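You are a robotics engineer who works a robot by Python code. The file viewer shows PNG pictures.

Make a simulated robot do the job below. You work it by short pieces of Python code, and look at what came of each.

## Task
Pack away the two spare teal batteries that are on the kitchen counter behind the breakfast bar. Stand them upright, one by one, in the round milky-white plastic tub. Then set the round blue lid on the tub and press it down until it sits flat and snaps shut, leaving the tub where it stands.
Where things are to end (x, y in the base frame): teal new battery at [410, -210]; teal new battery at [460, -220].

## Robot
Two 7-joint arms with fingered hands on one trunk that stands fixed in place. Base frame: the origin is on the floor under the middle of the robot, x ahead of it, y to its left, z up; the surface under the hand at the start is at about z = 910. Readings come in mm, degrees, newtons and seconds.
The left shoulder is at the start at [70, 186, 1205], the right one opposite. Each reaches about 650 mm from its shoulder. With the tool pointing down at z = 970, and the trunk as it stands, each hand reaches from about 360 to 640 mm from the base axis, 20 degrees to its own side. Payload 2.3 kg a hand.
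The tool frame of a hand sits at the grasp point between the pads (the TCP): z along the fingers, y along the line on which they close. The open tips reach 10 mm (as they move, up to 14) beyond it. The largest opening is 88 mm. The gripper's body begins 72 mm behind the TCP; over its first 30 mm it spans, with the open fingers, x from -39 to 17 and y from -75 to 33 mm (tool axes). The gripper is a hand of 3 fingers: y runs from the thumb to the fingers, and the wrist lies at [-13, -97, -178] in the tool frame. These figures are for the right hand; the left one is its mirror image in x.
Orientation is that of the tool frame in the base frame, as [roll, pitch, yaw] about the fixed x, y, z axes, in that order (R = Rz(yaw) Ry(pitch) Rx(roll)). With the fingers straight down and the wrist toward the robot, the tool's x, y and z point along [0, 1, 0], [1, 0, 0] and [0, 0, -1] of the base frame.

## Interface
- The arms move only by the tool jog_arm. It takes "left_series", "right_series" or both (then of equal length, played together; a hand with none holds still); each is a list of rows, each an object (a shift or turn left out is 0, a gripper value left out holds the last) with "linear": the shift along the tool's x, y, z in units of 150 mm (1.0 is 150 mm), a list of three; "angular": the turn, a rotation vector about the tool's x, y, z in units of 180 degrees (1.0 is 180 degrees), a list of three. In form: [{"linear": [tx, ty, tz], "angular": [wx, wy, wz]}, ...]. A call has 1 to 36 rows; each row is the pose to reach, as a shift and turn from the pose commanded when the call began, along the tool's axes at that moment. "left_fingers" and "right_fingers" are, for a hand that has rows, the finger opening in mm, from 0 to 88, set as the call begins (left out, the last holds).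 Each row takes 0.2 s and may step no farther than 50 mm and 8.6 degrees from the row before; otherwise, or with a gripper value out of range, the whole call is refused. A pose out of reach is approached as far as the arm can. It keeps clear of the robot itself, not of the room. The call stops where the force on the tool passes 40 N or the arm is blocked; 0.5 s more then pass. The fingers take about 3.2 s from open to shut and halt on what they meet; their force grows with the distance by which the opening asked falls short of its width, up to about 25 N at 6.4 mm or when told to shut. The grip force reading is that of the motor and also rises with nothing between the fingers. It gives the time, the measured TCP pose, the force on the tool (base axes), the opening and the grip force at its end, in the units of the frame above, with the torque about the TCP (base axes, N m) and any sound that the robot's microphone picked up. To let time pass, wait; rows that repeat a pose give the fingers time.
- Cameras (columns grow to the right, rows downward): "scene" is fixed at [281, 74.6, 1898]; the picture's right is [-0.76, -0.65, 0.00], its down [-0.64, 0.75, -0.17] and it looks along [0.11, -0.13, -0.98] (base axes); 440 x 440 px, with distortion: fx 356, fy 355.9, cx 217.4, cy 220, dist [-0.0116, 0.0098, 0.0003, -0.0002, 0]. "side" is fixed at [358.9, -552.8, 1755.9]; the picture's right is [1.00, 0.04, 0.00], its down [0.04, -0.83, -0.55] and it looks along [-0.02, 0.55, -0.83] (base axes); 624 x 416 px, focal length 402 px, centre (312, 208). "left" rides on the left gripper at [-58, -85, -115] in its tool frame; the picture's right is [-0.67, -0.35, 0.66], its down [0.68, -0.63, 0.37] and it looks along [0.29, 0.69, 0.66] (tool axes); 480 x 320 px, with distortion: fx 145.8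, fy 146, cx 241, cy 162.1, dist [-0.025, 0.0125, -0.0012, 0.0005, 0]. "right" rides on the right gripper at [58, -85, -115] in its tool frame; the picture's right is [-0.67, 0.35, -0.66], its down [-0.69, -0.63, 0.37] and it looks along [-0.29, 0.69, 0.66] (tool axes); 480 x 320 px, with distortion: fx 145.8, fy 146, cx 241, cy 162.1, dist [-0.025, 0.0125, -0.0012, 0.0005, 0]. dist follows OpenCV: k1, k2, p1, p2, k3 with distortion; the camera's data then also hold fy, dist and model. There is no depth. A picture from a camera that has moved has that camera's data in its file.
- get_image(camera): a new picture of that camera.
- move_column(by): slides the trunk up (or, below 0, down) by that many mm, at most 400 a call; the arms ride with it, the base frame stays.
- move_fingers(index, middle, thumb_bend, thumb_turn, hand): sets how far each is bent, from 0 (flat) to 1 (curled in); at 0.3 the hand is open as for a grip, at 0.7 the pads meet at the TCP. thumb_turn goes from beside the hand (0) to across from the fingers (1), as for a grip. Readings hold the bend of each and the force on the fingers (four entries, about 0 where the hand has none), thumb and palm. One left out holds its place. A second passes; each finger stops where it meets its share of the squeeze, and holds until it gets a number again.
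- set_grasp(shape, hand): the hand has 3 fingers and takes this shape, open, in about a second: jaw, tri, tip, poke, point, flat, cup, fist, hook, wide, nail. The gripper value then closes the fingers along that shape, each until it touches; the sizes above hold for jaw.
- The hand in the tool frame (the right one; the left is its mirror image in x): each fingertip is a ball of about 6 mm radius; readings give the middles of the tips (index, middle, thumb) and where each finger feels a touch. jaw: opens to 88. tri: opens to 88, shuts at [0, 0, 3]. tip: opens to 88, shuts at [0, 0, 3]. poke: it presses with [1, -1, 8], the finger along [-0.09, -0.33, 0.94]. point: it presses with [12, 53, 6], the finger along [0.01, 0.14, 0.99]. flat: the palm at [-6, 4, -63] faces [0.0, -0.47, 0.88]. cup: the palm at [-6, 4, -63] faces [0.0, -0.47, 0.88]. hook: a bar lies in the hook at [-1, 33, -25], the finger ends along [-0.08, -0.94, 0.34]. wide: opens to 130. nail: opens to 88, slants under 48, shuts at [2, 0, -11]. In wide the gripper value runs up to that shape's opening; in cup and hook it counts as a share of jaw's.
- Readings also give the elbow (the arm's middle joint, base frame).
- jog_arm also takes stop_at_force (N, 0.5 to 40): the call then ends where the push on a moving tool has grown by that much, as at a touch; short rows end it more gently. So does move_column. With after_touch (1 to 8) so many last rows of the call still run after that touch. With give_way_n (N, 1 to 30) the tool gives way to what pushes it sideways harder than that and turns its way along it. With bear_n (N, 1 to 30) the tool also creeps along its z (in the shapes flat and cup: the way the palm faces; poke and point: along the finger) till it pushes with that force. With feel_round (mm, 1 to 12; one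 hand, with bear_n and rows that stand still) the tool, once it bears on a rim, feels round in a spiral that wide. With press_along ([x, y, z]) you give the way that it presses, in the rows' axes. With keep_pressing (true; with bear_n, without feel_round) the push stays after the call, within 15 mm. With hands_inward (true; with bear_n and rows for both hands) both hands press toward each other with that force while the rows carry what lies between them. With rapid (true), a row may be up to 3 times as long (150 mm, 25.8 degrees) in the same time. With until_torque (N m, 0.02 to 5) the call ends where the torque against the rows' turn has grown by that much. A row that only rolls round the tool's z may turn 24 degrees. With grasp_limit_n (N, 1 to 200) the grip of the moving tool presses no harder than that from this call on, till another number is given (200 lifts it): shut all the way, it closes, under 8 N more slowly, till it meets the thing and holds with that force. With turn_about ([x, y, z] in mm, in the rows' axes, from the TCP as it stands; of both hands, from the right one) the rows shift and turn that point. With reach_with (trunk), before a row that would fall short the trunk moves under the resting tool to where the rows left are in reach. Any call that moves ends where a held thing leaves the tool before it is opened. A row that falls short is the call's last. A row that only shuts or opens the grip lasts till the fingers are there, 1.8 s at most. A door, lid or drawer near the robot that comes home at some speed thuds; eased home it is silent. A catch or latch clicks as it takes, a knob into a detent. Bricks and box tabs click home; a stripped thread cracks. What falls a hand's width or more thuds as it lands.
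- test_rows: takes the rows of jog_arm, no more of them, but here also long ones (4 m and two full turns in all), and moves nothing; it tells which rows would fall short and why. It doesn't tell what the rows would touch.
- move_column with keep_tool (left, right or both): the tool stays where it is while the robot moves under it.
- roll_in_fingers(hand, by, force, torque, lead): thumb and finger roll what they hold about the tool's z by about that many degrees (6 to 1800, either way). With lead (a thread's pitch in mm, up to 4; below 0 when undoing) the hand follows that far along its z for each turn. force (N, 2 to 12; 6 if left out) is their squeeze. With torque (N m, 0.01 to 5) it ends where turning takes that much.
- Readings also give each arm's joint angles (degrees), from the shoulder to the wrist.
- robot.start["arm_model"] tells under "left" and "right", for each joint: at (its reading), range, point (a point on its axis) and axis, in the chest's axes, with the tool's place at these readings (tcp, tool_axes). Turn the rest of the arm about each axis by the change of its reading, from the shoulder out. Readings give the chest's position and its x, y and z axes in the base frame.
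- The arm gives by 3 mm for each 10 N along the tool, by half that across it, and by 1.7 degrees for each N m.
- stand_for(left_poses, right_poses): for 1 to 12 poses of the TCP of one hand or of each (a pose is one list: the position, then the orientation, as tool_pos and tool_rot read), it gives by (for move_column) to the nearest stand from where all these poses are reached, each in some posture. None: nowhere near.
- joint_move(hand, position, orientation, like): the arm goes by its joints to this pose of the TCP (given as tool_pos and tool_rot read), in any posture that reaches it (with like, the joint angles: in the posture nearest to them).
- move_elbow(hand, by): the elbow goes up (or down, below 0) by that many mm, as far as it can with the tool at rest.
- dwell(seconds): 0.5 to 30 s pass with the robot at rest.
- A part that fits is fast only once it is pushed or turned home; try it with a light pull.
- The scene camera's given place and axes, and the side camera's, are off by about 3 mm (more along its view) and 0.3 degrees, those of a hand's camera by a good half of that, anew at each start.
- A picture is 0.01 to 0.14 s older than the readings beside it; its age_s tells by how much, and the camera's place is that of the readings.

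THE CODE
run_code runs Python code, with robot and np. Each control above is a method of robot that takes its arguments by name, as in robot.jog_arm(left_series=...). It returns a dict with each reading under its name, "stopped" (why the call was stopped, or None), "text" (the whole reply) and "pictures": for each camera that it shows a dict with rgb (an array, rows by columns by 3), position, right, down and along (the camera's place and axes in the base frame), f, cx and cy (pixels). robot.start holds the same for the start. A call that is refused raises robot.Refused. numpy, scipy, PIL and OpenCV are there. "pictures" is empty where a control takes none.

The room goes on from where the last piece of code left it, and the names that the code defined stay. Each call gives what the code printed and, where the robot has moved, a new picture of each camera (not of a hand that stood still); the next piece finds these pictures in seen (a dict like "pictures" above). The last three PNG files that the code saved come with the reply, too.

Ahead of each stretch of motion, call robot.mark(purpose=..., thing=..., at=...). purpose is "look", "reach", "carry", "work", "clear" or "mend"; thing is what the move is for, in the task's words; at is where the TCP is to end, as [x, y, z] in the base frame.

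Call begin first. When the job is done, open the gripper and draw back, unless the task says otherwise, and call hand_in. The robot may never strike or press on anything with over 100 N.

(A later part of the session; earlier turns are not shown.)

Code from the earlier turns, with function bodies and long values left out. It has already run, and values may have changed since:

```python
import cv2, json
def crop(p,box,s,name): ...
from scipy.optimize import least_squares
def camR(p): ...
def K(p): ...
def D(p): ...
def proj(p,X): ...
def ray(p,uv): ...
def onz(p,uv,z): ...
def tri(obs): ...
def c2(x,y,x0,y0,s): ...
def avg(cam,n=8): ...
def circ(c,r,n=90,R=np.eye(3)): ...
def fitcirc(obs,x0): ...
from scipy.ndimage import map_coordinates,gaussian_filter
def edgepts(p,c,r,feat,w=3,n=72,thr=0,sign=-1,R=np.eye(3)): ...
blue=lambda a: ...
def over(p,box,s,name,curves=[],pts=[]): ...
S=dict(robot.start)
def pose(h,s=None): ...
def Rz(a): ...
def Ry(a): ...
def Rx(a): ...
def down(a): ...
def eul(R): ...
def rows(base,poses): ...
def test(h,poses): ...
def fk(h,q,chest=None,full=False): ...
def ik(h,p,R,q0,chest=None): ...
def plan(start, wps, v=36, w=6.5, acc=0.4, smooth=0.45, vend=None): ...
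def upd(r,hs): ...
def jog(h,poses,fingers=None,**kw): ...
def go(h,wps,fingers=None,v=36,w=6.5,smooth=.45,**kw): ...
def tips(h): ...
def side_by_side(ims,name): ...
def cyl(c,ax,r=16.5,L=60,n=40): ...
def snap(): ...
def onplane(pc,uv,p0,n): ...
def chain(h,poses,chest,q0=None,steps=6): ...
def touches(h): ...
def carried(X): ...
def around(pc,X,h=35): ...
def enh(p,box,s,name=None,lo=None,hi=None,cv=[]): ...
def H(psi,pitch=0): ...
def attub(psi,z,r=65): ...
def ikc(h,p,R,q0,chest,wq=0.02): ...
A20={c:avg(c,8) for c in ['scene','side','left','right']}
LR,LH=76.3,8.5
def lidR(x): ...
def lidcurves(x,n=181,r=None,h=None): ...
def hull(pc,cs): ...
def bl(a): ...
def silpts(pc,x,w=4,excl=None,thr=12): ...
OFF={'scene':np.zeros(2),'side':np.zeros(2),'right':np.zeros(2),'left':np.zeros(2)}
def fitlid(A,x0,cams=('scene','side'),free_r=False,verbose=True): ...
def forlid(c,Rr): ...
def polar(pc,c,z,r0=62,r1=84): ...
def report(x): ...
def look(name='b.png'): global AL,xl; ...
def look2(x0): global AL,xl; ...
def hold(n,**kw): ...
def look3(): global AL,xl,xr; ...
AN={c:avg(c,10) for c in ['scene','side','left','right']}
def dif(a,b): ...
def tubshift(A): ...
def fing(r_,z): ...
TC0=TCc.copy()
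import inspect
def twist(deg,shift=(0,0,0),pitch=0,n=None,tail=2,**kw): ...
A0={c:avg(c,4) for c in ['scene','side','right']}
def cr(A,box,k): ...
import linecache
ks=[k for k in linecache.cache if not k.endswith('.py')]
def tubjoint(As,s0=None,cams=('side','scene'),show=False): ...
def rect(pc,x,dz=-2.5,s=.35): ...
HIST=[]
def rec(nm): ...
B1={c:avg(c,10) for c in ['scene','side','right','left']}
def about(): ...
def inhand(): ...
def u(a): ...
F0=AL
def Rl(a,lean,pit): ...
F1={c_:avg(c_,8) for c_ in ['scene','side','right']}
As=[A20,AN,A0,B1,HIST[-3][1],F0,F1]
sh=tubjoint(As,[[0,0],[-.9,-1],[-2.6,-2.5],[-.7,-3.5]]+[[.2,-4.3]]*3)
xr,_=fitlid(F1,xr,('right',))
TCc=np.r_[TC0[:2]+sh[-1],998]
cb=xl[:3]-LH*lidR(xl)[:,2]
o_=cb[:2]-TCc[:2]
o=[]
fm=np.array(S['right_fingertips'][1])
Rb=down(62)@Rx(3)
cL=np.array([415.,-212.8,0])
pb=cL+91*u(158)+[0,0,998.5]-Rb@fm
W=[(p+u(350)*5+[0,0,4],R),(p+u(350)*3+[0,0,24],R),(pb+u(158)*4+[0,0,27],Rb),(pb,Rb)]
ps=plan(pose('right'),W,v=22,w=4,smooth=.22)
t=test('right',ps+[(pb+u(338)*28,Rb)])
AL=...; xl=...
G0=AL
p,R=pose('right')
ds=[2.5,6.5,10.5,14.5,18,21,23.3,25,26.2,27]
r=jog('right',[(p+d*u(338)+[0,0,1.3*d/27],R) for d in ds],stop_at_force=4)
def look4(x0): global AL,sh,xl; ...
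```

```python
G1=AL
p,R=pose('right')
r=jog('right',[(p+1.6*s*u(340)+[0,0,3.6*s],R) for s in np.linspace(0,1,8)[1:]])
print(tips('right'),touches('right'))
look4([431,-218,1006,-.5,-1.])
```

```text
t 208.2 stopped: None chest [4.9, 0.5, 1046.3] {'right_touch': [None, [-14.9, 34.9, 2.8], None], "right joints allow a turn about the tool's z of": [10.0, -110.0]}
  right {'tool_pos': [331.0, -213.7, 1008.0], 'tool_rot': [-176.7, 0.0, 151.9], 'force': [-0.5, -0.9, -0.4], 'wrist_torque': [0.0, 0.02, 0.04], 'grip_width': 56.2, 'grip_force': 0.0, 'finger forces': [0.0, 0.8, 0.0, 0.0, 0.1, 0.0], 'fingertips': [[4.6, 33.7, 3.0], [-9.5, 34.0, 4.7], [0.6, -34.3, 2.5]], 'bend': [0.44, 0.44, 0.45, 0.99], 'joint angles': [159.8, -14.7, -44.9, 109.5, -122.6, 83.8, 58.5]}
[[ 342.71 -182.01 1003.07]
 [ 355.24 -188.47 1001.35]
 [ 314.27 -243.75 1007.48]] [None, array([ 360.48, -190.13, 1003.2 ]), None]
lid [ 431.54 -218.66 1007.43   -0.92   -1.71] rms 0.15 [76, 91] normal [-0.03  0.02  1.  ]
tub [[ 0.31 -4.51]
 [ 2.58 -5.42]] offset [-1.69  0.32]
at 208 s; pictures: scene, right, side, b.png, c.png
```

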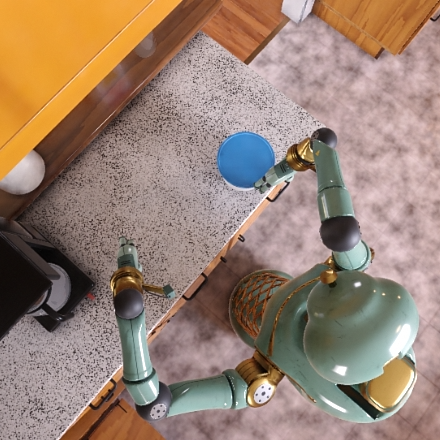

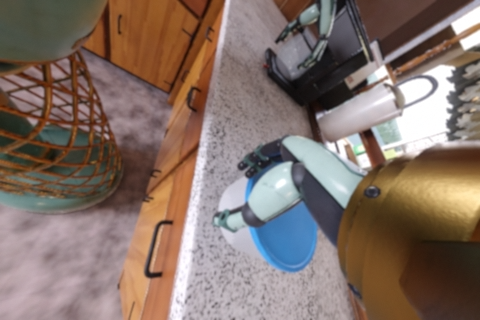

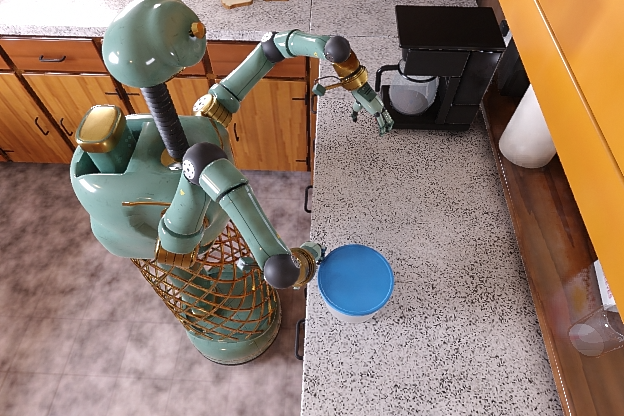

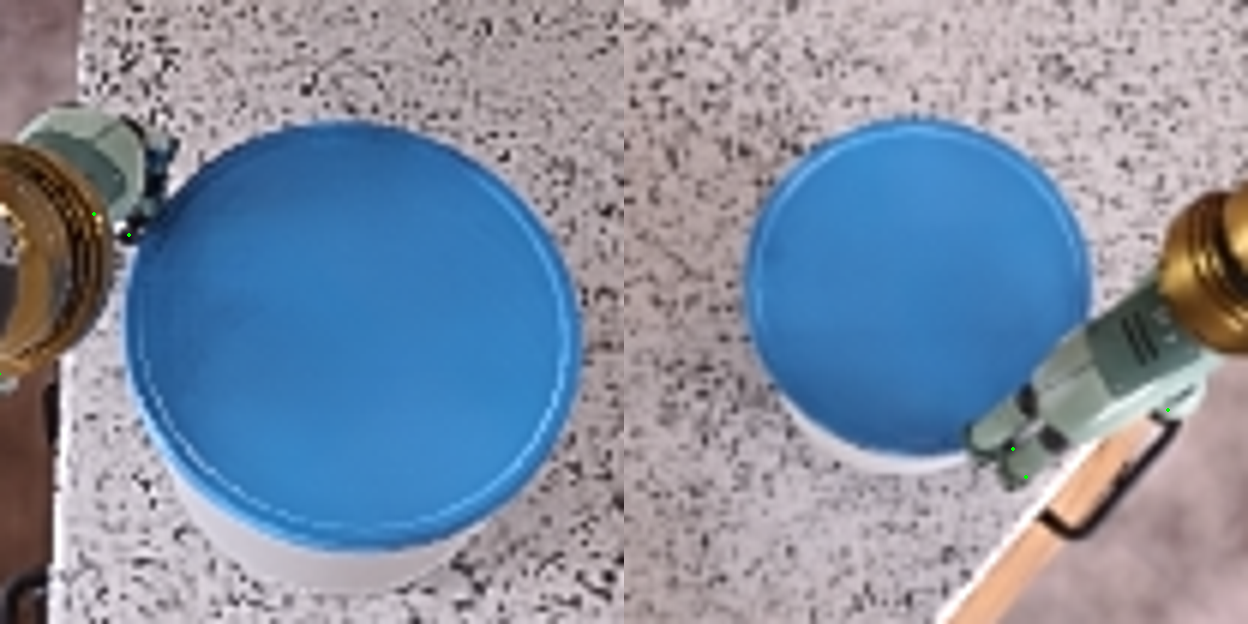

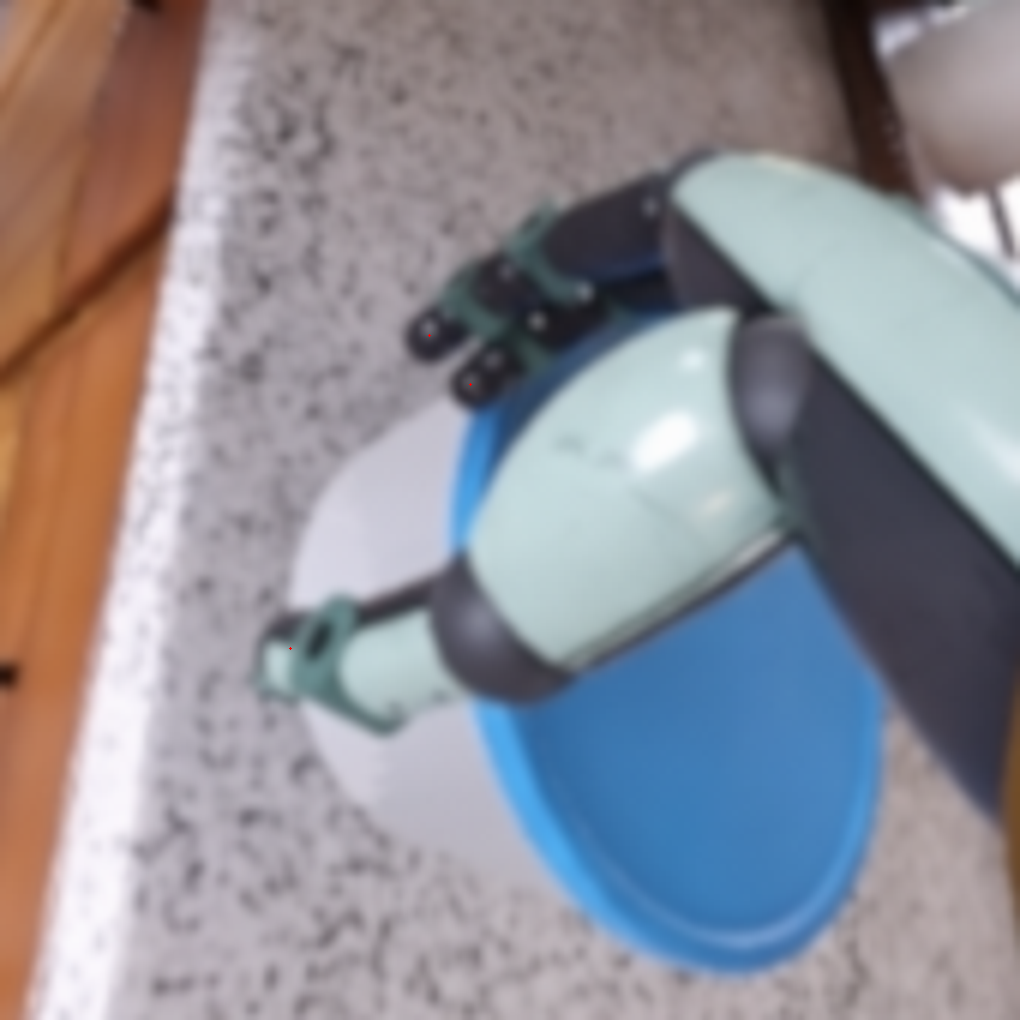

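```python
G2=AL
p,R=pose('right')
r=jog('right',[(p+d*u(345)+[0,0,z],R) for d,z in ((0,.7),(0,1.5),(0,2.3),(.1,3.0),(.3,3.6),(.6,3.9),(.8,4.0))])
print(tips('right'),touches('right')); print([l for l in r['text'].split('\n') if not l.startswith(('left_','right_'))])
look4([433,-219,1007,0,0.])
```

```text
t 209.8 stopped: None chest [4.8, 0.6, 1046.3] {'right_touch': [None, [-13.3, 33.6, 6.1], None], "right joints allow a turn about the tool's z of": [10.0, -100.0]}
  right {'tool_pos': [333.0, -214.6, 1010.3], 'tool_rot': [-176.7, 0.0, 151.9], 'force': [-0.4, -0.7, -0.7], 'wrist_torque': [0.01, 0.02, 0.05], 'grip_width': 56.1, 'grip_force': 0.1, 'finger forces': [0.0, 1.2, 0.1, 0.1, 0.1, 0.0], 'fingertips': [[4.6, 33.7, 3.0], [-9.2, 33.5, 4.3], [0.6, -34.3, 2.5]], 'bend': [0.44, 0.45, 0.45, 0.99], 'joint angles': [159.8, -14.6, -45.1, 108.4, -122.9, 84.5, 59.3]}
[[ 344.71 -182.91 1005.37]
 [ 356.75 -189.65 1004.08]
 [ 316.27 -244.65 1009.78]] [None, array([ 360.37, -191.58, 1002.28]), None]
['clock: 209.8', "right joints allow a turn about the tool's z of: [10.0, -100.0]", 'trunk travel left (down, up): [-604.0, 236.0]', 'chest position: [4.8, 0.6, 1046.3]', 'chest axes: [[1.0, 0.0, -0.0039], [0.0, 1.0, -0.0008], [0.0039, 0.0008, 1.0]]']
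lid [ 432.02 -218.76 1007.46   -1.34   -1.99] rms 0.16 [75, 89] normal [-0.03  0.02  1.  ]
tub [[ 0.3  -4.47]
 [ 2.92 -5.67]] offset [-1.5   0.41]
at 210 s; pictures: scene, right, side, b.png, c.png
```

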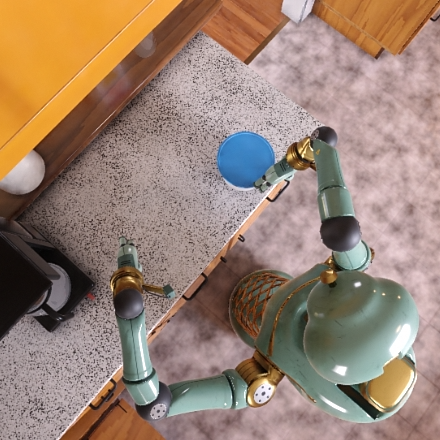

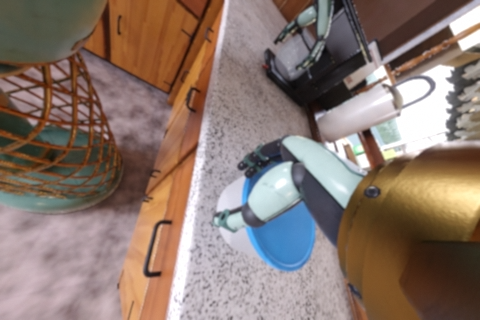

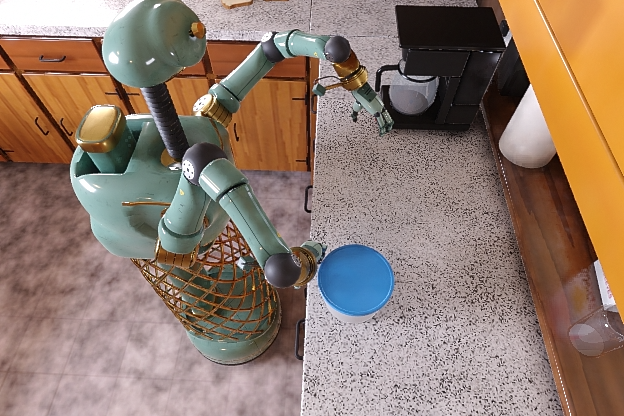

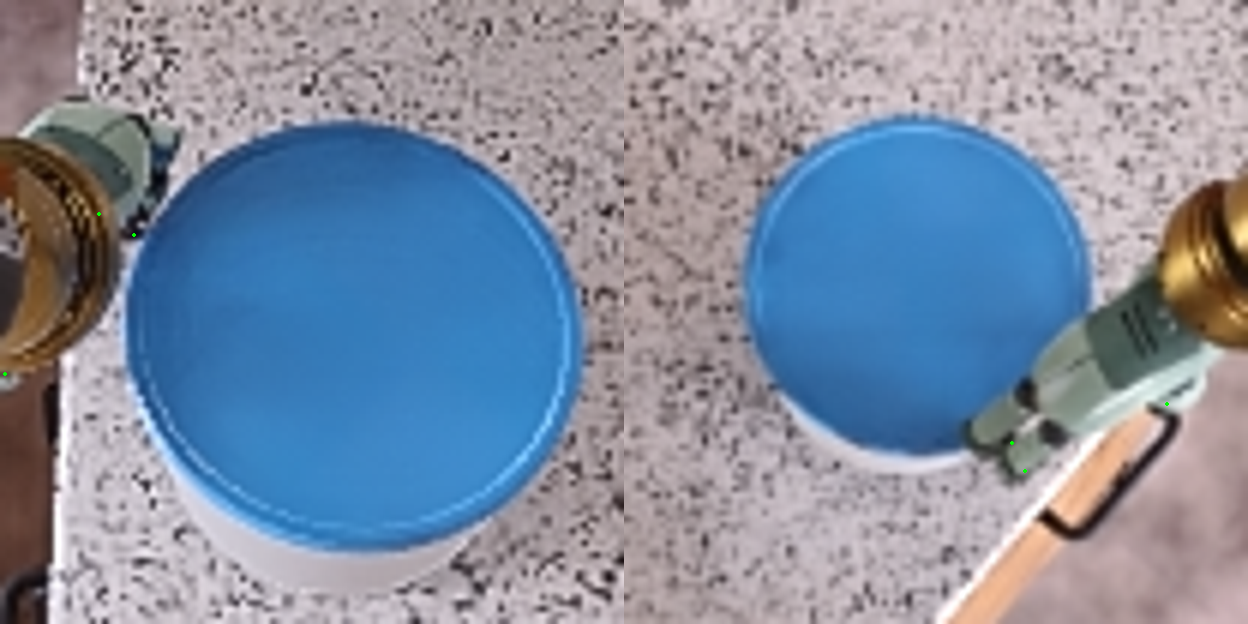

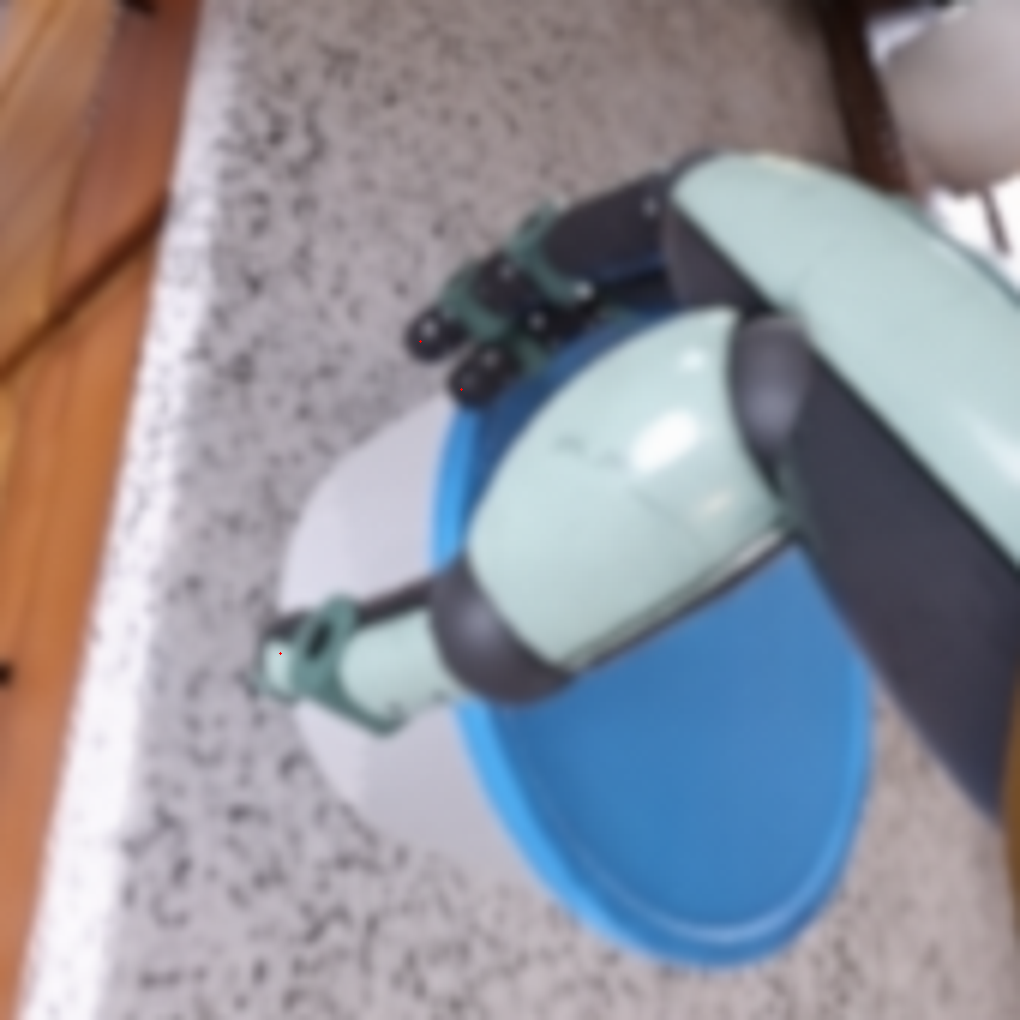

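```python
G3=AL
CH=np.array([434.0,-220.5,0]); Rq=down(60)@Rx(-.8); tg=CH+u(335)*23
robot.mark(purpose='work',thing='round blue lid',at=[round(tg[0]),round(tg[1]),1008])
p,R=pose('right')
W=[(p+u(158)*3+[0,0,3],R),(p+u(158)*2+[0,0,17],R),(tg+[0,0,1029],Rq),(tg+[0,0,1019.5],Rq)]
ps=plan(pose('right'),W,v=18,w=4,smooth=.2); t=test('right',ps); print(t,len(ps))
if t.startswith('every'):
    r=jog('right',ps)
    r=hold(6,bear_n=6,keep_pressing=True); print([l for l in r['text'].split('\n') if not l.startswith(('left_','right','chest','trunk'))])
    xr=np.array([434.5,-220,1003.5,0,0.]); xl=np.array([432.3,-219,1008,0,0.]); look3(); rec('p6')
```

```text
every row is in reach
right fingertips at the last pose, as now bent (base frame): [[467.0, -198.0, 1019.0], [479.0, -205.0, 1019.0], [437.0, -260.0, 1019.0]] 11
t 212.5 stopped: None chest [5.5, 0.7, 1047.3] {"right joints allow a turn about the tool's z of": [40.0, -20.0]}
  right {'tool_pos': [454.8, -230.5, 1023.5], 'tool_rot': [179.2, -0.1, 149.8], 'force': [-0.4, -0.1, -0.9], 'wrist_torque': [-0.01, 0.0, -0.03], 'grip_width': 56.1, 'grip_force': 0.1, 'finger forces': [0.0, 0.0, 0.0, 0.0, 0.1, 0.0], 'fingertips': [[4.6, 33.7, 3.0], [-9.2, 33.5, 4.3], [0.6, -34.3, 2.5]], 'bend': [0.44, 0.45, 0.45, 0.99], 'joint angles': [137.9, 0.2, -42.4, 63.5, -115.4, 89.4, 80.1]}
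t 213.8 stopped: None chest [4.2, 0.3, 1047.8] {'left_mean force': [-0.1, -0.09, 0.08], 'right_mean force': [0.32, -0.49, 2.14], 'right_still pressing with': 6, 'right_touch': [None, [-6.6, 33.6, 9.3], [3.3, -38.4, 8.4]], "right joints allow a turn about the tool's z of": [40.0, -20.0]}
  right {'tool_pos': [454.7, -229.6, 1016.1], 'tool_rot': [179.2, 0.4, 149.9], 'force': [0.8, -0.6, 6.0], 'wrist_torque': [-0.12, 0.06, 0.0], 'grip_width': 56.1, 'grip_force': 0.1, 'finger forces': [0.0, 1.9, 0.0, 0.0, 4.8, 0.1], 'fingertips': [[4.6, 33.7, 3.0], [-8.4, 34.5, 2.6], [0.6, -34.3, 2.5]], 'bend': [0.44, 0.45, 0.45, 1.0], 'joint angles': [137.6, -0.3, -42.3, 65.4, -115.0, 88.0, 78.4]}
['clock: 213.8']
lid [ 433.66 -219.39 1003.82   -0.34    0.35] rms 0.1 [76] normal [0.01 0.01 1.  ]
tilt 0.5 roll 0.0 lateral -2.4 far r,z 77.6 994.7 near r,z -75.6 996.0
lid [ 431.63 -218.97 1008.84   -0.63   -3.02] rms 0.17 [75, 69] normal [-0.05  0.01  1.  ]
tilt -1.9 roll 2.4 lateral -1.1 far r,z 76.6 1002.9 near r,z -76.5 997.8
==> p6 dip right (np.float64(0.5), 44) fixed (np.float64(3.1), 168) z 1003.8 1008.8 touch [None, array([ 477.38, -203.76, 1007.32]), array([ 432.7 , -261.09, 1007.14])]
at 214 s; pictures: scene, right, side, c.png
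```

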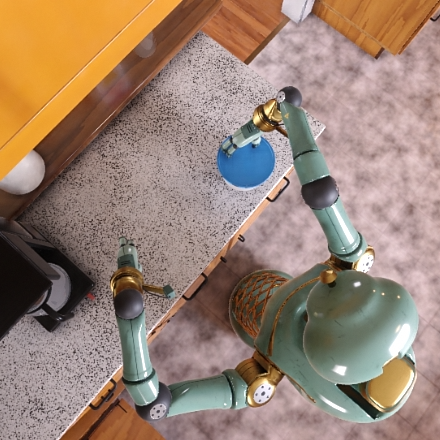

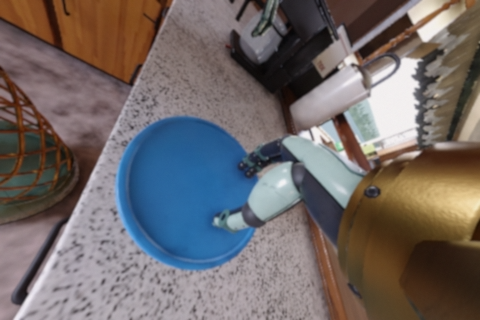

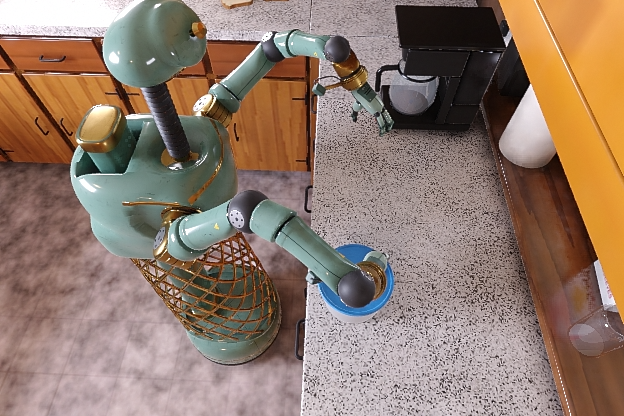

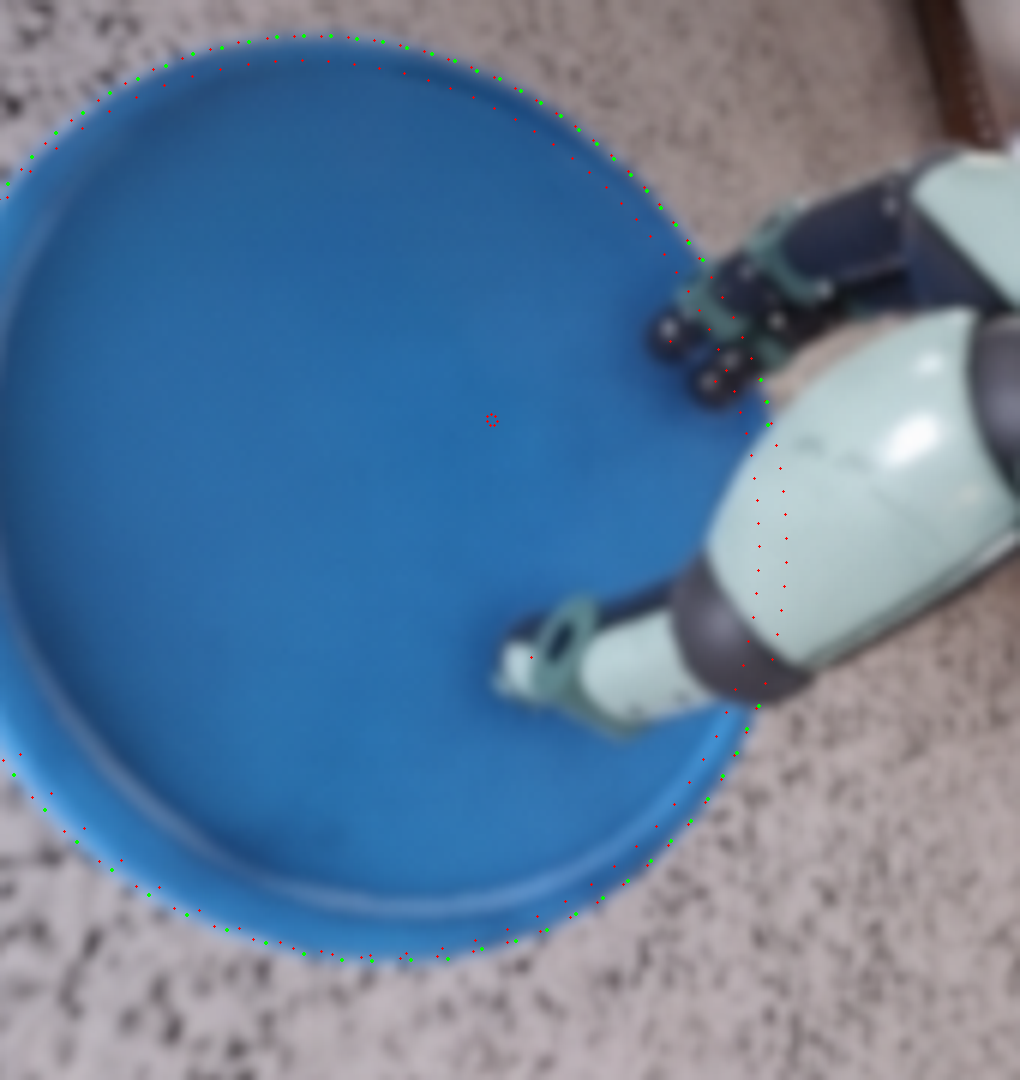

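```python
def extra(r): print([l for l in r['text'].split('\n') if not l.startswith(('left_','right_','right joints','chest','trunk'))])
p,R=pose('right'); d=R.T@u(335)*1.8/150
r=upd(robot.jog_arm(right_series=[dict(linear=(d*min(1,(i+1)/5)).tolist()) for i in range(12)],bear_n=30,keep_pressing=True),['right']); extra(r)
look3(); rec('p30')
sh=tubjoint([A20,AN,A0,F1,G3,AL],[[0,0],[-.9,-1],[-2.6,-2.5],[.4,-4.5],[2.9,-5.6],[2.9,-5.6]])
print(sh[-2:],'offset',xl[:2]-TC0[:2]-sh[-1])
```

```text
t 216.7 stopped: None chest [-0.3, 4.3, 1047.8] {'left_mean force': [-0.12, 0.03, -0.03], 'right_mean force': [1.87, -1.13, 30.3], 'right_still pressing with': 30, 'right_touch': [[7.9, 36.8, 9.3], [-7.0, 33.9, 10.0], [1.2, -40.2, 9.2]], "right joints allow a turn about the tool's z of": [40.0, -20.0]}
  right {'tool_pos': [455.3, -228.4, 1016.1], 'tool_rot': [179.5, 0.6, 150.2], 'force': [0.8, -1.7, 30.7], 'wrist_torque': [-0.31, 0.15, 0.13], 'grip_width': 58.3, 'grip_force': 0.0, 'finger forces': [1.4, 10.1, 0.0, 0.0, 18.9, 0.0], 'fingertips': [[4.7, 33.9, 3.6], [-8.4, 34.5, 2.6], [-1.2, -34.9, 3.1]], 'bend': [0.44, 0.44, 0.43, 0.99], 'joint angles': [136.0, 0.4, -42.3, 62.9, -114.8, 88.1, 79.0]}
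['clock: 216.7']
lid [ 433.86 -221.87 1004.3    -0.24    0.52] rms 0.12 [76] normal [0.01 0.   1.  ]
tilt 0.5 roll -0.1 lateral -4.4 far r,z 76.1 995.1 near r,z -77.1 996.5
lid [ 431.59 -218.87 1008.63   -0.36   -2.66] rms 0.16 [76, 68] normal [-0.05  0.01  1.  ]
tilt -1.8 roll 2.0 lateral -1.0 far r,z 76.6 1002.5 near r,z -76.5 997.7
==> p30 dip right (np.float64(0.6), 25) fixed (np.float64(2.7), 172) z 1004.3 1008.6 touch [array([ 466.85, -192.52, 1007.04]), array([ 478.35, -202.44, 1006.47]), array([ 434.41, -262.67, 1006.54])]
[[ 2.83 -5.57]
 [ 2.69 -5.37]] offset [-2.01  0.2 ]
at 217 s; pictures: scene, side, c.png
```

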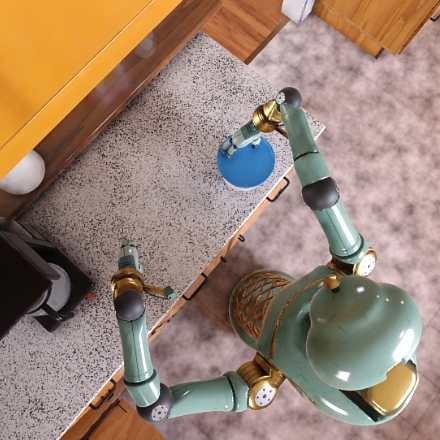

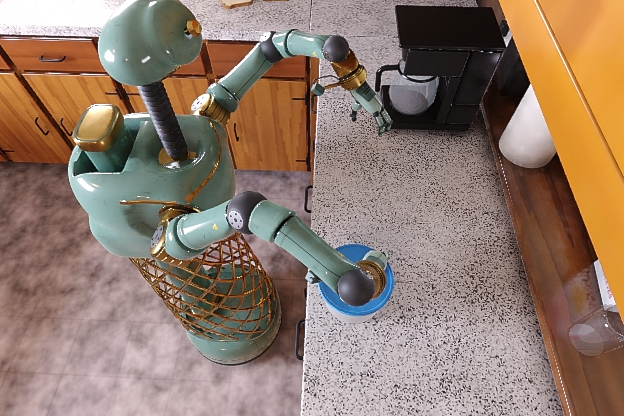

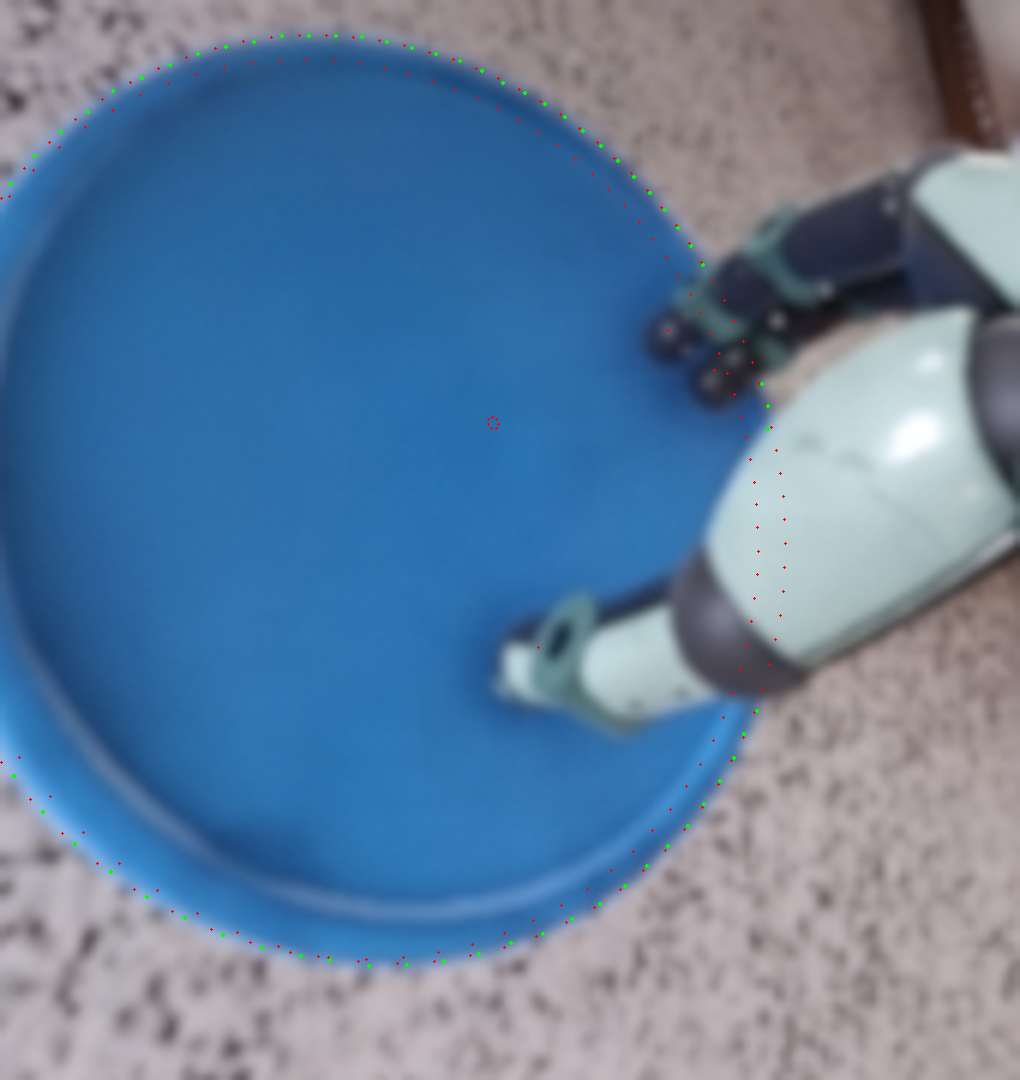

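```python
P6=HIST[-2][1]; P30={c_:avg(c_,10) for c_ in ['scene','side','right']}
side_by_side([over(dif(P30['side'],P6['side']),(310,235,400,328),7,None),over(dif(P30['scene'],P6['scene']),(205,120,290,205),7,None)],'b.png')
def lidshift(Aa,Ab,x,cams=('side','scene'),dofs=(0,1,2,3,4)):
    M=[];y=[]
    for c_ in cams:
        pts=silpts(Aa[c_],x,2.5); a=cv2.GaussianBlur(bl(Aa[c_]['rgb']),(0,0),.8); b=cv2.GaussianBlur(bl(Ab[c_]['rgb']),(0,0),.8)
        def sd(xx):
            Hh,_=hull(Aa[c_],lidcurves(xx)); v=(pts-OFF[c_])@Hh.equations[:,:2].T+Hh.equations[:,2]; return v.max(1),Hh.equations[v.argmax(1),:2]
        d0,nn=sd(x); J=np.array([-(sd(x+np.eye(5)[k]*.5)[0]-sd(x-np.eye(5)[k]*.5)[0]) for k in dofs]).T
        for q,n_,j,dd in zip(pts,nn,J,d0):
            if abs(dd)>.8: continue
            s=np.arange(-2.5,2.6,.25); Q=q+s[:,None]*n_
            va=map_coordinates(a,[Q[:,1],Q[:,0]],order=3); vb=map_coordinates(b,[Q[:,1],Q[:,0]],order=3)
            w=np.linalg.lstsq(np.c_[-np.gradient(va,s),va,1+0*s],vb-va,rcond=None)[0]; M.append(j); y.append(w[0])
    M=np.array(M);y=np.array(y); o=least_squares(lambda w:M@w-y,np.zeros(len(dofs)),loss='cauchy',f_scale=.05)
    return o.x.round(3),(np.sqrt(np.diag(np.linalg.inv(M.T@M)))*1.5*np.median(np.abs(o.fun))).round(3)
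x_=np.array([431.8,-218.9,1008.3,-.3,-.3])
with np.printoptions(precision=3):
    print(lidshift(P6,P30,x_)); print(lidshift(P6,P30,x_,dofs=(0,1,2)))
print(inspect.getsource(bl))
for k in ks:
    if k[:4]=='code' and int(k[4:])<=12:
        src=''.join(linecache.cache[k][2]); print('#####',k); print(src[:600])
```

```text
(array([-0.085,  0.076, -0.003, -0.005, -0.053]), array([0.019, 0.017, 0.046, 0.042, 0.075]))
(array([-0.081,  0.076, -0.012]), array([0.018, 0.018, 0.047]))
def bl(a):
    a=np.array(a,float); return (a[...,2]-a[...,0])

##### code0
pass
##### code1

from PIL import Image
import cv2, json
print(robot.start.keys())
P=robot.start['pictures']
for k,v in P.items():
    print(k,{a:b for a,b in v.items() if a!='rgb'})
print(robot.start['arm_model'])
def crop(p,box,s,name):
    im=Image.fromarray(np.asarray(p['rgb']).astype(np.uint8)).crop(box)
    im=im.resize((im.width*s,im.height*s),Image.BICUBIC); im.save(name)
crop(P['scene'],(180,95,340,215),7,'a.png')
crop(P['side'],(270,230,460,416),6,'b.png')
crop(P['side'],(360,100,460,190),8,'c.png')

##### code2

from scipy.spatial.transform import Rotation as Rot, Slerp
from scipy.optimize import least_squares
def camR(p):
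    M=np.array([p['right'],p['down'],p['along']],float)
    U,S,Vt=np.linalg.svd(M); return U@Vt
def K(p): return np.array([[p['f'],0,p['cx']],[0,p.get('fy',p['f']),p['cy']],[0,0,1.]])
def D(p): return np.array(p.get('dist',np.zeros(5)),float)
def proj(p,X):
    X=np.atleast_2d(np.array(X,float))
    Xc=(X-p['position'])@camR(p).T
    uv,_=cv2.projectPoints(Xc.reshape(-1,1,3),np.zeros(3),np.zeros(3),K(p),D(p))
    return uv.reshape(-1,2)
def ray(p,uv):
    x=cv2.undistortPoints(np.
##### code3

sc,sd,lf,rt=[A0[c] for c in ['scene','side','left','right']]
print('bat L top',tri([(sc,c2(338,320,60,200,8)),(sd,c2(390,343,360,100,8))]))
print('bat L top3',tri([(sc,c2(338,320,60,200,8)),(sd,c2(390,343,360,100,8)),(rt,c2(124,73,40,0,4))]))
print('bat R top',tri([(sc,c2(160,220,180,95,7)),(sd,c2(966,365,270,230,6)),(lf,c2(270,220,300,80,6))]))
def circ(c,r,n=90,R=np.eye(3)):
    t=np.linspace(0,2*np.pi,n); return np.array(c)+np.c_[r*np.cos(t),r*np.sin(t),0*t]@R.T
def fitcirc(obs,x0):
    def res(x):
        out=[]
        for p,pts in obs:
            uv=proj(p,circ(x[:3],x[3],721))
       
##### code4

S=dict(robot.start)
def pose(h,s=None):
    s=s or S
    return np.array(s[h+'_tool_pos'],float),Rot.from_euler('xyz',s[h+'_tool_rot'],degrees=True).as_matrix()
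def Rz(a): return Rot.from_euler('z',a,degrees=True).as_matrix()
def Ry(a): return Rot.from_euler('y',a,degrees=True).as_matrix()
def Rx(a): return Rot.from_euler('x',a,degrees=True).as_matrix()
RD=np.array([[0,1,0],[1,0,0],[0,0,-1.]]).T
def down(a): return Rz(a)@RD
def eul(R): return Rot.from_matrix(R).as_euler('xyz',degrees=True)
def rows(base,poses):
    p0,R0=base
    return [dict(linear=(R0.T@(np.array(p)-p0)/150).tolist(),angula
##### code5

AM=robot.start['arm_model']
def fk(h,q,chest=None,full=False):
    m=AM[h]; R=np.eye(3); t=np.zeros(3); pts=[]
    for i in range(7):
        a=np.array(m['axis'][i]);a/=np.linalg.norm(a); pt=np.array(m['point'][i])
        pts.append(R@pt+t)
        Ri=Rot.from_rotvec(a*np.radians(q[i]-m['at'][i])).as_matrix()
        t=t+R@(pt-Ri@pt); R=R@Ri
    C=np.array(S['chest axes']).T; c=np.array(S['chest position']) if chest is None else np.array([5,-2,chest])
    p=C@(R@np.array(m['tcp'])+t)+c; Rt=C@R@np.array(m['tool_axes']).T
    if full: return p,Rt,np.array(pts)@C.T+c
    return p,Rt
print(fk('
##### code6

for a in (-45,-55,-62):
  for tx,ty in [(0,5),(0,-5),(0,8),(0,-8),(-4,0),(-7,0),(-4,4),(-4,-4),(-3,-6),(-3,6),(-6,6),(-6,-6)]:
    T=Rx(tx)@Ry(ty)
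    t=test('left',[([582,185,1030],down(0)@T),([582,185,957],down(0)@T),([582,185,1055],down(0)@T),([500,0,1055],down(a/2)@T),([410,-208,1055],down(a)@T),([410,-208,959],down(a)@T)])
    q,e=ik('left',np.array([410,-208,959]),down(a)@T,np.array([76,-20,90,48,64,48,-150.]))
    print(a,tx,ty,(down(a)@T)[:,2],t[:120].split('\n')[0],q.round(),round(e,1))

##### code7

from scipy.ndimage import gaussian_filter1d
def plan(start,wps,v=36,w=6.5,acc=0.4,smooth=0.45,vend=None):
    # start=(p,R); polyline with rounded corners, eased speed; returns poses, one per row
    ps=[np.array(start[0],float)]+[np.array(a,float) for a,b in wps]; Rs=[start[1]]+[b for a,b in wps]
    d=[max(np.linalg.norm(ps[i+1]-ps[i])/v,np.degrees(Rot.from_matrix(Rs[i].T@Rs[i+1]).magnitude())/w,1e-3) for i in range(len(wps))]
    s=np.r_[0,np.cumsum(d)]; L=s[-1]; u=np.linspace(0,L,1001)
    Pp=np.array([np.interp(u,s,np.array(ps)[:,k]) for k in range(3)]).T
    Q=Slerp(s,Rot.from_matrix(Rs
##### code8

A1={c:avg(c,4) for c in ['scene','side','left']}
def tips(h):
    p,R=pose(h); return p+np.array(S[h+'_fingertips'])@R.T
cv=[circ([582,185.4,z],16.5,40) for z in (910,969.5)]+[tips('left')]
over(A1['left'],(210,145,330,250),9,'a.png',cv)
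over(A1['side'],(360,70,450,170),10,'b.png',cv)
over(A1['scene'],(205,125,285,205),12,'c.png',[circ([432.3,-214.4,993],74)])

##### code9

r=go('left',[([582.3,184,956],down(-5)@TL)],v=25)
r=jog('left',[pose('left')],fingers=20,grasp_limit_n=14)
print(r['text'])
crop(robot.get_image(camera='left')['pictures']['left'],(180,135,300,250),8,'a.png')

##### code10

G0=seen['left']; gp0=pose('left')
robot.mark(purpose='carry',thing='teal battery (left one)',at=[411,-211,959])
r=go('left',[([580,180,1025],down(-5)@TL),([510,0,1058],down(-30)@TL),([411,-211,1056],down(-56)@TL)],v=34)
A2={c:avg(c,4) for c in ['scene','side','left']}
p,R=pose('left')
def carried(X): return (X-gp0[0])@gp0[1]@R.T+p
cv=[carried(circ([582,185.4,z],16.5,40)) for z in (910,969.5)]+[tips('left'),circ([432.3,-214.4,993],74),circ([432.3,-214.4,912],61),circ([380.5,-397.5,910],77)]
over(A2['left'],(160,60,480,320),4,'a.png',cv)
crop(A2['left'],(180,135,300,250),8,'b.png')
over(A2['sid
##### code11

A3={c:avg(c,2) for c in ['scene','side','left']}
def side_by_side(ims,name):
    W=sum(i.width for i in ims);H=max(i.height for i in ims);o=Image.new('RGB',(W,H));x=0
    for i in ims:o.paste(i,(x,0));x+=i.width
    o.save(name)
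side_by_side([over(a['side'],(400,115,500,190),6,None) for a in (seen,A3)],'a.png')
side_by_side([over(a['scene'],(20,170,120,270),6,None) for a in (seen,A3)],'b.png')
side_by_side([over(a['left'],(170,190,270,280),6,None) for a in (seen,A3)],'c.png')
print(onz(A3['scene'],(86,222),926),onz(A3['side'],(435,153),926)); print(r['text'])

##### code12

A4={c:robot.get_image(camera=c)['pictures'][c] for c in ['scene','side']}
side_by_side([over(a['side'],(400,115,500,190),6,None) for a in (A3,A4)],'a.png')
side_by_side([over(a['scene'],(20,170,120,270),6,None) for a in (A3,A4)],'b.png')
at 217 s; pictures: b.png
```

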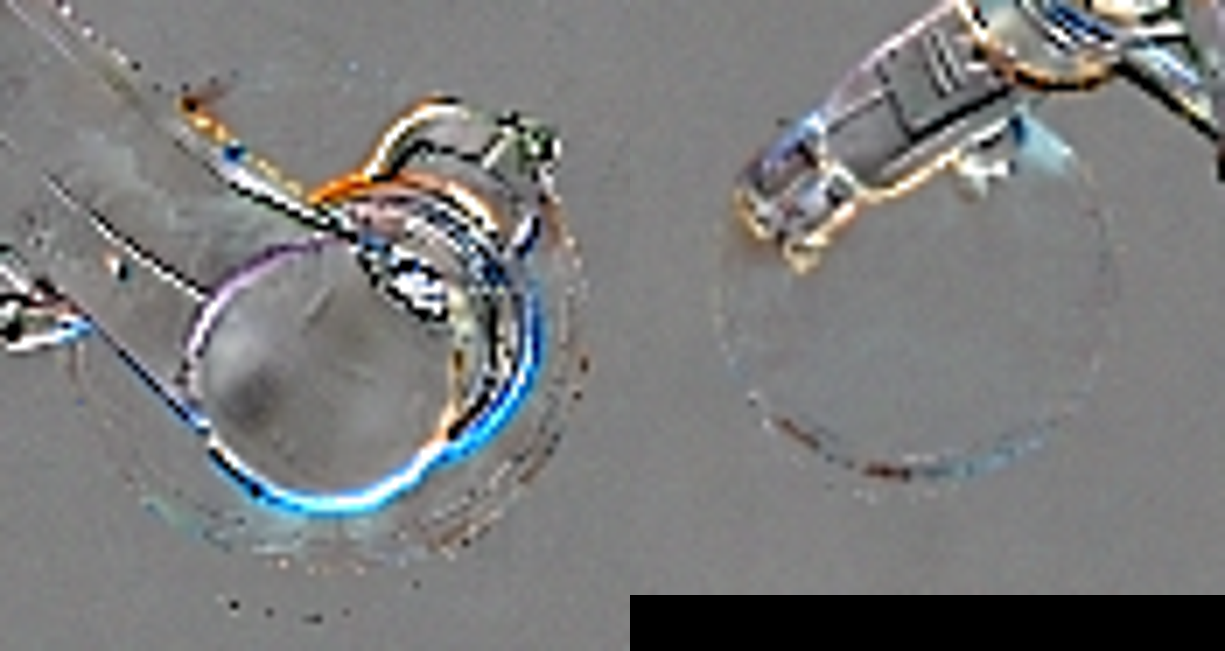

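```python
def drag(d,n=5,tail=1,**kw):
    p,R=pose('right'); v=R.T@np.array(d,float)/150
    return upd(robot.jog_arm(right_series=[dict(linear=(v*min(1,(i+1)/n)).tolist()) for i in range(n+tail)],**kw),['right'])
tub_s=np.array([2.8,-5.5])
def state(nm):
    global tub_s
    look3(); rec(nm)
    sh=tubjoint([A20,AN,A0,F1,G3,P30,AL],[[0,0],[-.9,-1],[-2.6,-2.5],[.4,-4.5],[2.9,-5.6],[2.8,-5.5],tub_s])
    tub_s=sh[-1]; dl,e=lidshift(P30,AL,x_)
    print('lid shift vs P30',dl,'tub shift vs P30',(sh[-1]-sh[-2]).round(2),'offset',(xl[:2]-TC0[:2]-sh[-1]).round(2))
robot.mark(purpose='mend',thing='round blue lid',at=[457,-229,1016])
r=hold(5,bear_n=5,keep_pressing=True); state('ease')
```

```text
t 218.2 stopped: None chest [4.1, 1.5, 1047.3] {'left_mean force': [0.03, 0.16, 0.2], 'right_mean force': [-0.98, -0.53, 9.2], 'right_still pressing with': 5, 'right_touch': [None, None, [3.7, -36.1, 10.7]], "right joints allow a turn about the tool's z of": [40.0, -20.0]}
  right {'tool_pos': [457.3, -229.6, 1016.4], 'tool_rot': [179.1, 0.1, 150.0], 'force': [-1.4, 1.0, 2.9], 'wrist_torque': [-0.07, 0.08, -0.05], 'grip_width': 53.7, 'grip_force': 0.1, 'finger forces': [0.0, 0.0, 0.0, 0.0, 3.2, 0.1], 'fingertips': [[5.7, 33.5, 2.8], [-10.0, 34.2, 3.2], [3.5, -32.2, 2.3]], 'bend': [0.45, 0.44, 0.47, 0.98], 'joint angles': [137.0, 0.2, -42.4, 64.0, -114.8, 88.5, 79.0]}
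lid [ 434.52 -220.25 1003.74   -0.22    0.5 ] rms 0.11 [76] normal [0.01 0.   1.  ]
tilt 0.5 roll -0.1 lateral -3.6 far r,z 77.7 994.5 near r,z -75.5 995.9
lid [ 431.77 -218.98 1008.79   -0.49   -2.65] rms 0.19 [75, 67] normal [-0.05  0.01  1.  ]
tilt -1.7 roll 2.1 lateral -1.2 far r,z 76.7 1002.6 near r,z -76.4 998.0
==> ease dip right (np.float64(0.5), 24) fixed (np.float64(2.7), 169) z 1003.7 1008.8 touch [None, None, array([ 436.15, -258.87, 1005.13])]
lid shift vs P30 [ 0.2  -0.06  0.08  0.01 -0.04] tub shift vs P30 [0.04 0.02] offset [-1.88  0.01]
at 218 s; pictures: scene, right, side, c.png
```

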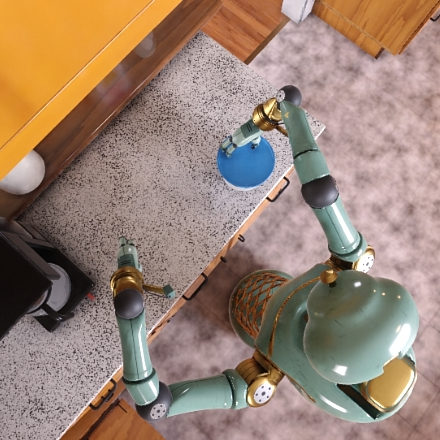

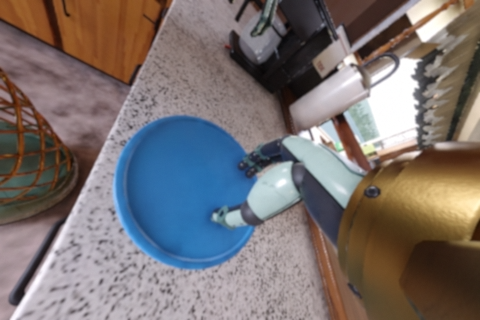

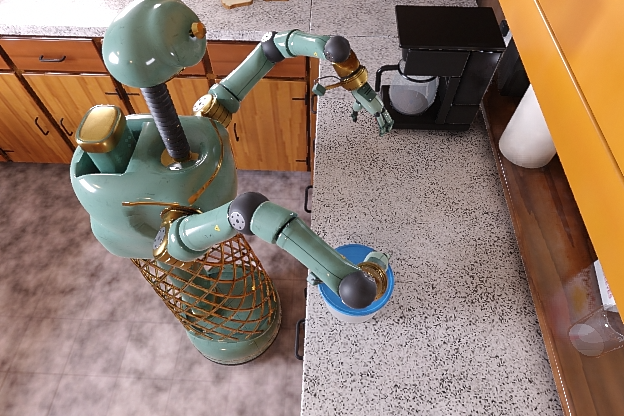

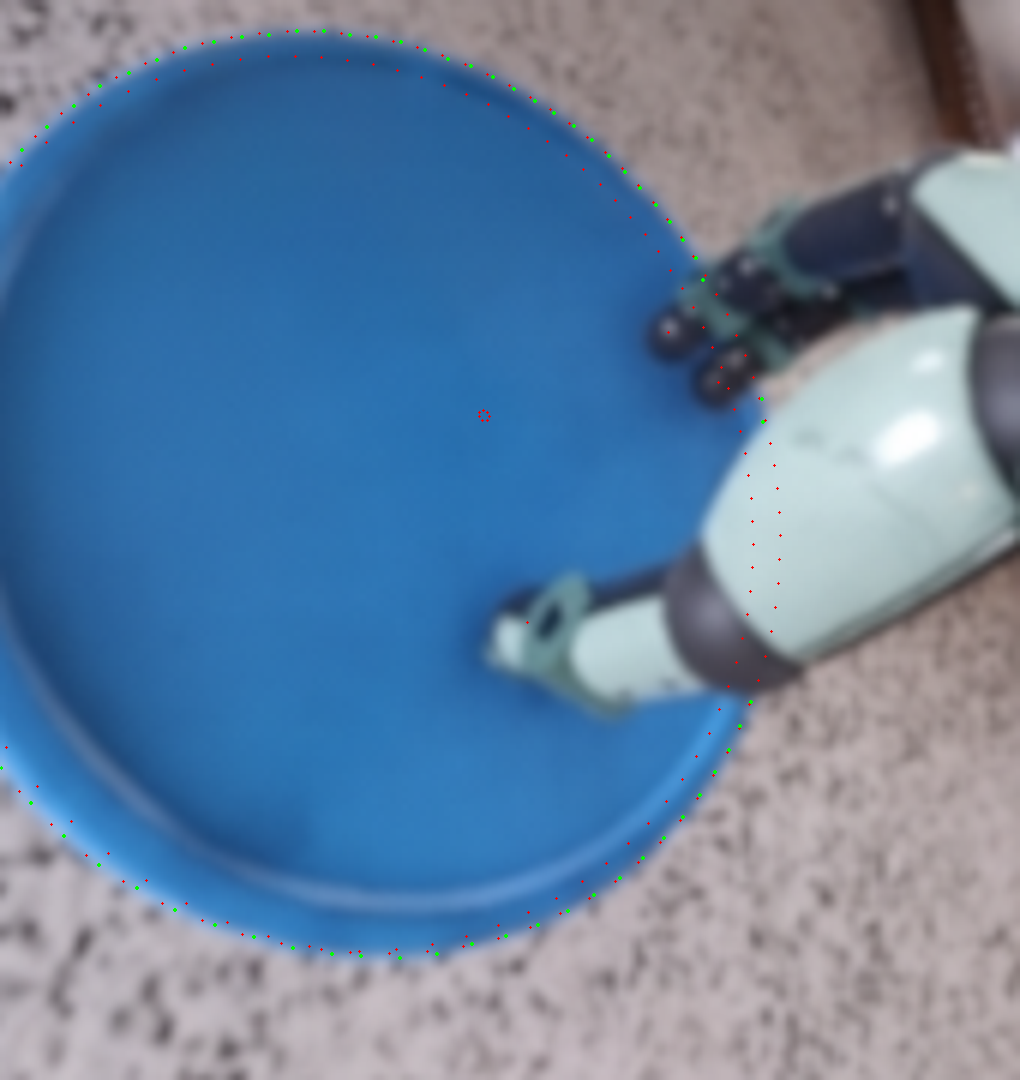

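```python
r=twist(0,u(348)*1.5,1.0,n=6,tail=1,bear_n=5,keep_pressing=True); extra(r); state('drag1')
```

```text
t 220.1 stopped: None chest [4.0, 1.1, 1047.6] {'right_still pressing with': 5, 'right_touch': [None, [-6.8, 34.1, 9.7], None], "right joints allow a turn about the tool's z of": [40.0, -20.0]}
  right {'tool_pos': [457.9, -229.3, 1015.8], 'tool_rot': [179.7, 0.5, 150.0], 'force': [-0.7, 0.8, 6.1], 'wrist_torque': [0.14, -0.11, 0.08], 'grip_width': 53.7, 'grip_force': 0.0, 'finger forces': [0.1, 6.1, 0.1, 0.1, 0.0, 0.0], 'fingertips': [[5.7, 33.5, 2.8], [-8.9, 33.5, 2.5], [0.3, -34.1, 2.1]], 'bend': [0.45, 0.44, 0.47, 0.99], 'joint angles': [136.6, -0.1, -42.5, 63.4, -114.8, 88.2, 79.2]}
['clock: 220.1']
lid [ 434.55 -221.93 1003.78   -0.36    0.53] rms 0.18 [76] normal [0.01 0.01 1.  ]
tilt 0.6 roll -0.1 lateral -4.9 far r,z 76.6 994.4 near r,z -76.6 996.1
lid [ 432.15 -219.05 1008.65   -0.33   -1.91] rms 0.16 [73, 66] normal [-0.03  0.01  1.  ]
tilt -1.3 roll 1.5 lateral -1.4 far r,z 76.9 1001.8 near r,z -76.3 998.5
==> drag1 dip right (np.float64(0.6), 33) fixed (np.float64(1.9), 170) z 1003.8 1008.7 touch [None, array([ 480.94, -203.17, 1006.34]), None]
lid shift vs P30 [ 0.56 -0.21  0.14  0.    0.14] tub shift vs P30 [ 0.13 -0.23] offset [-1.59  0.24]
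at 220 s; pictures: scene, side, c.png
```

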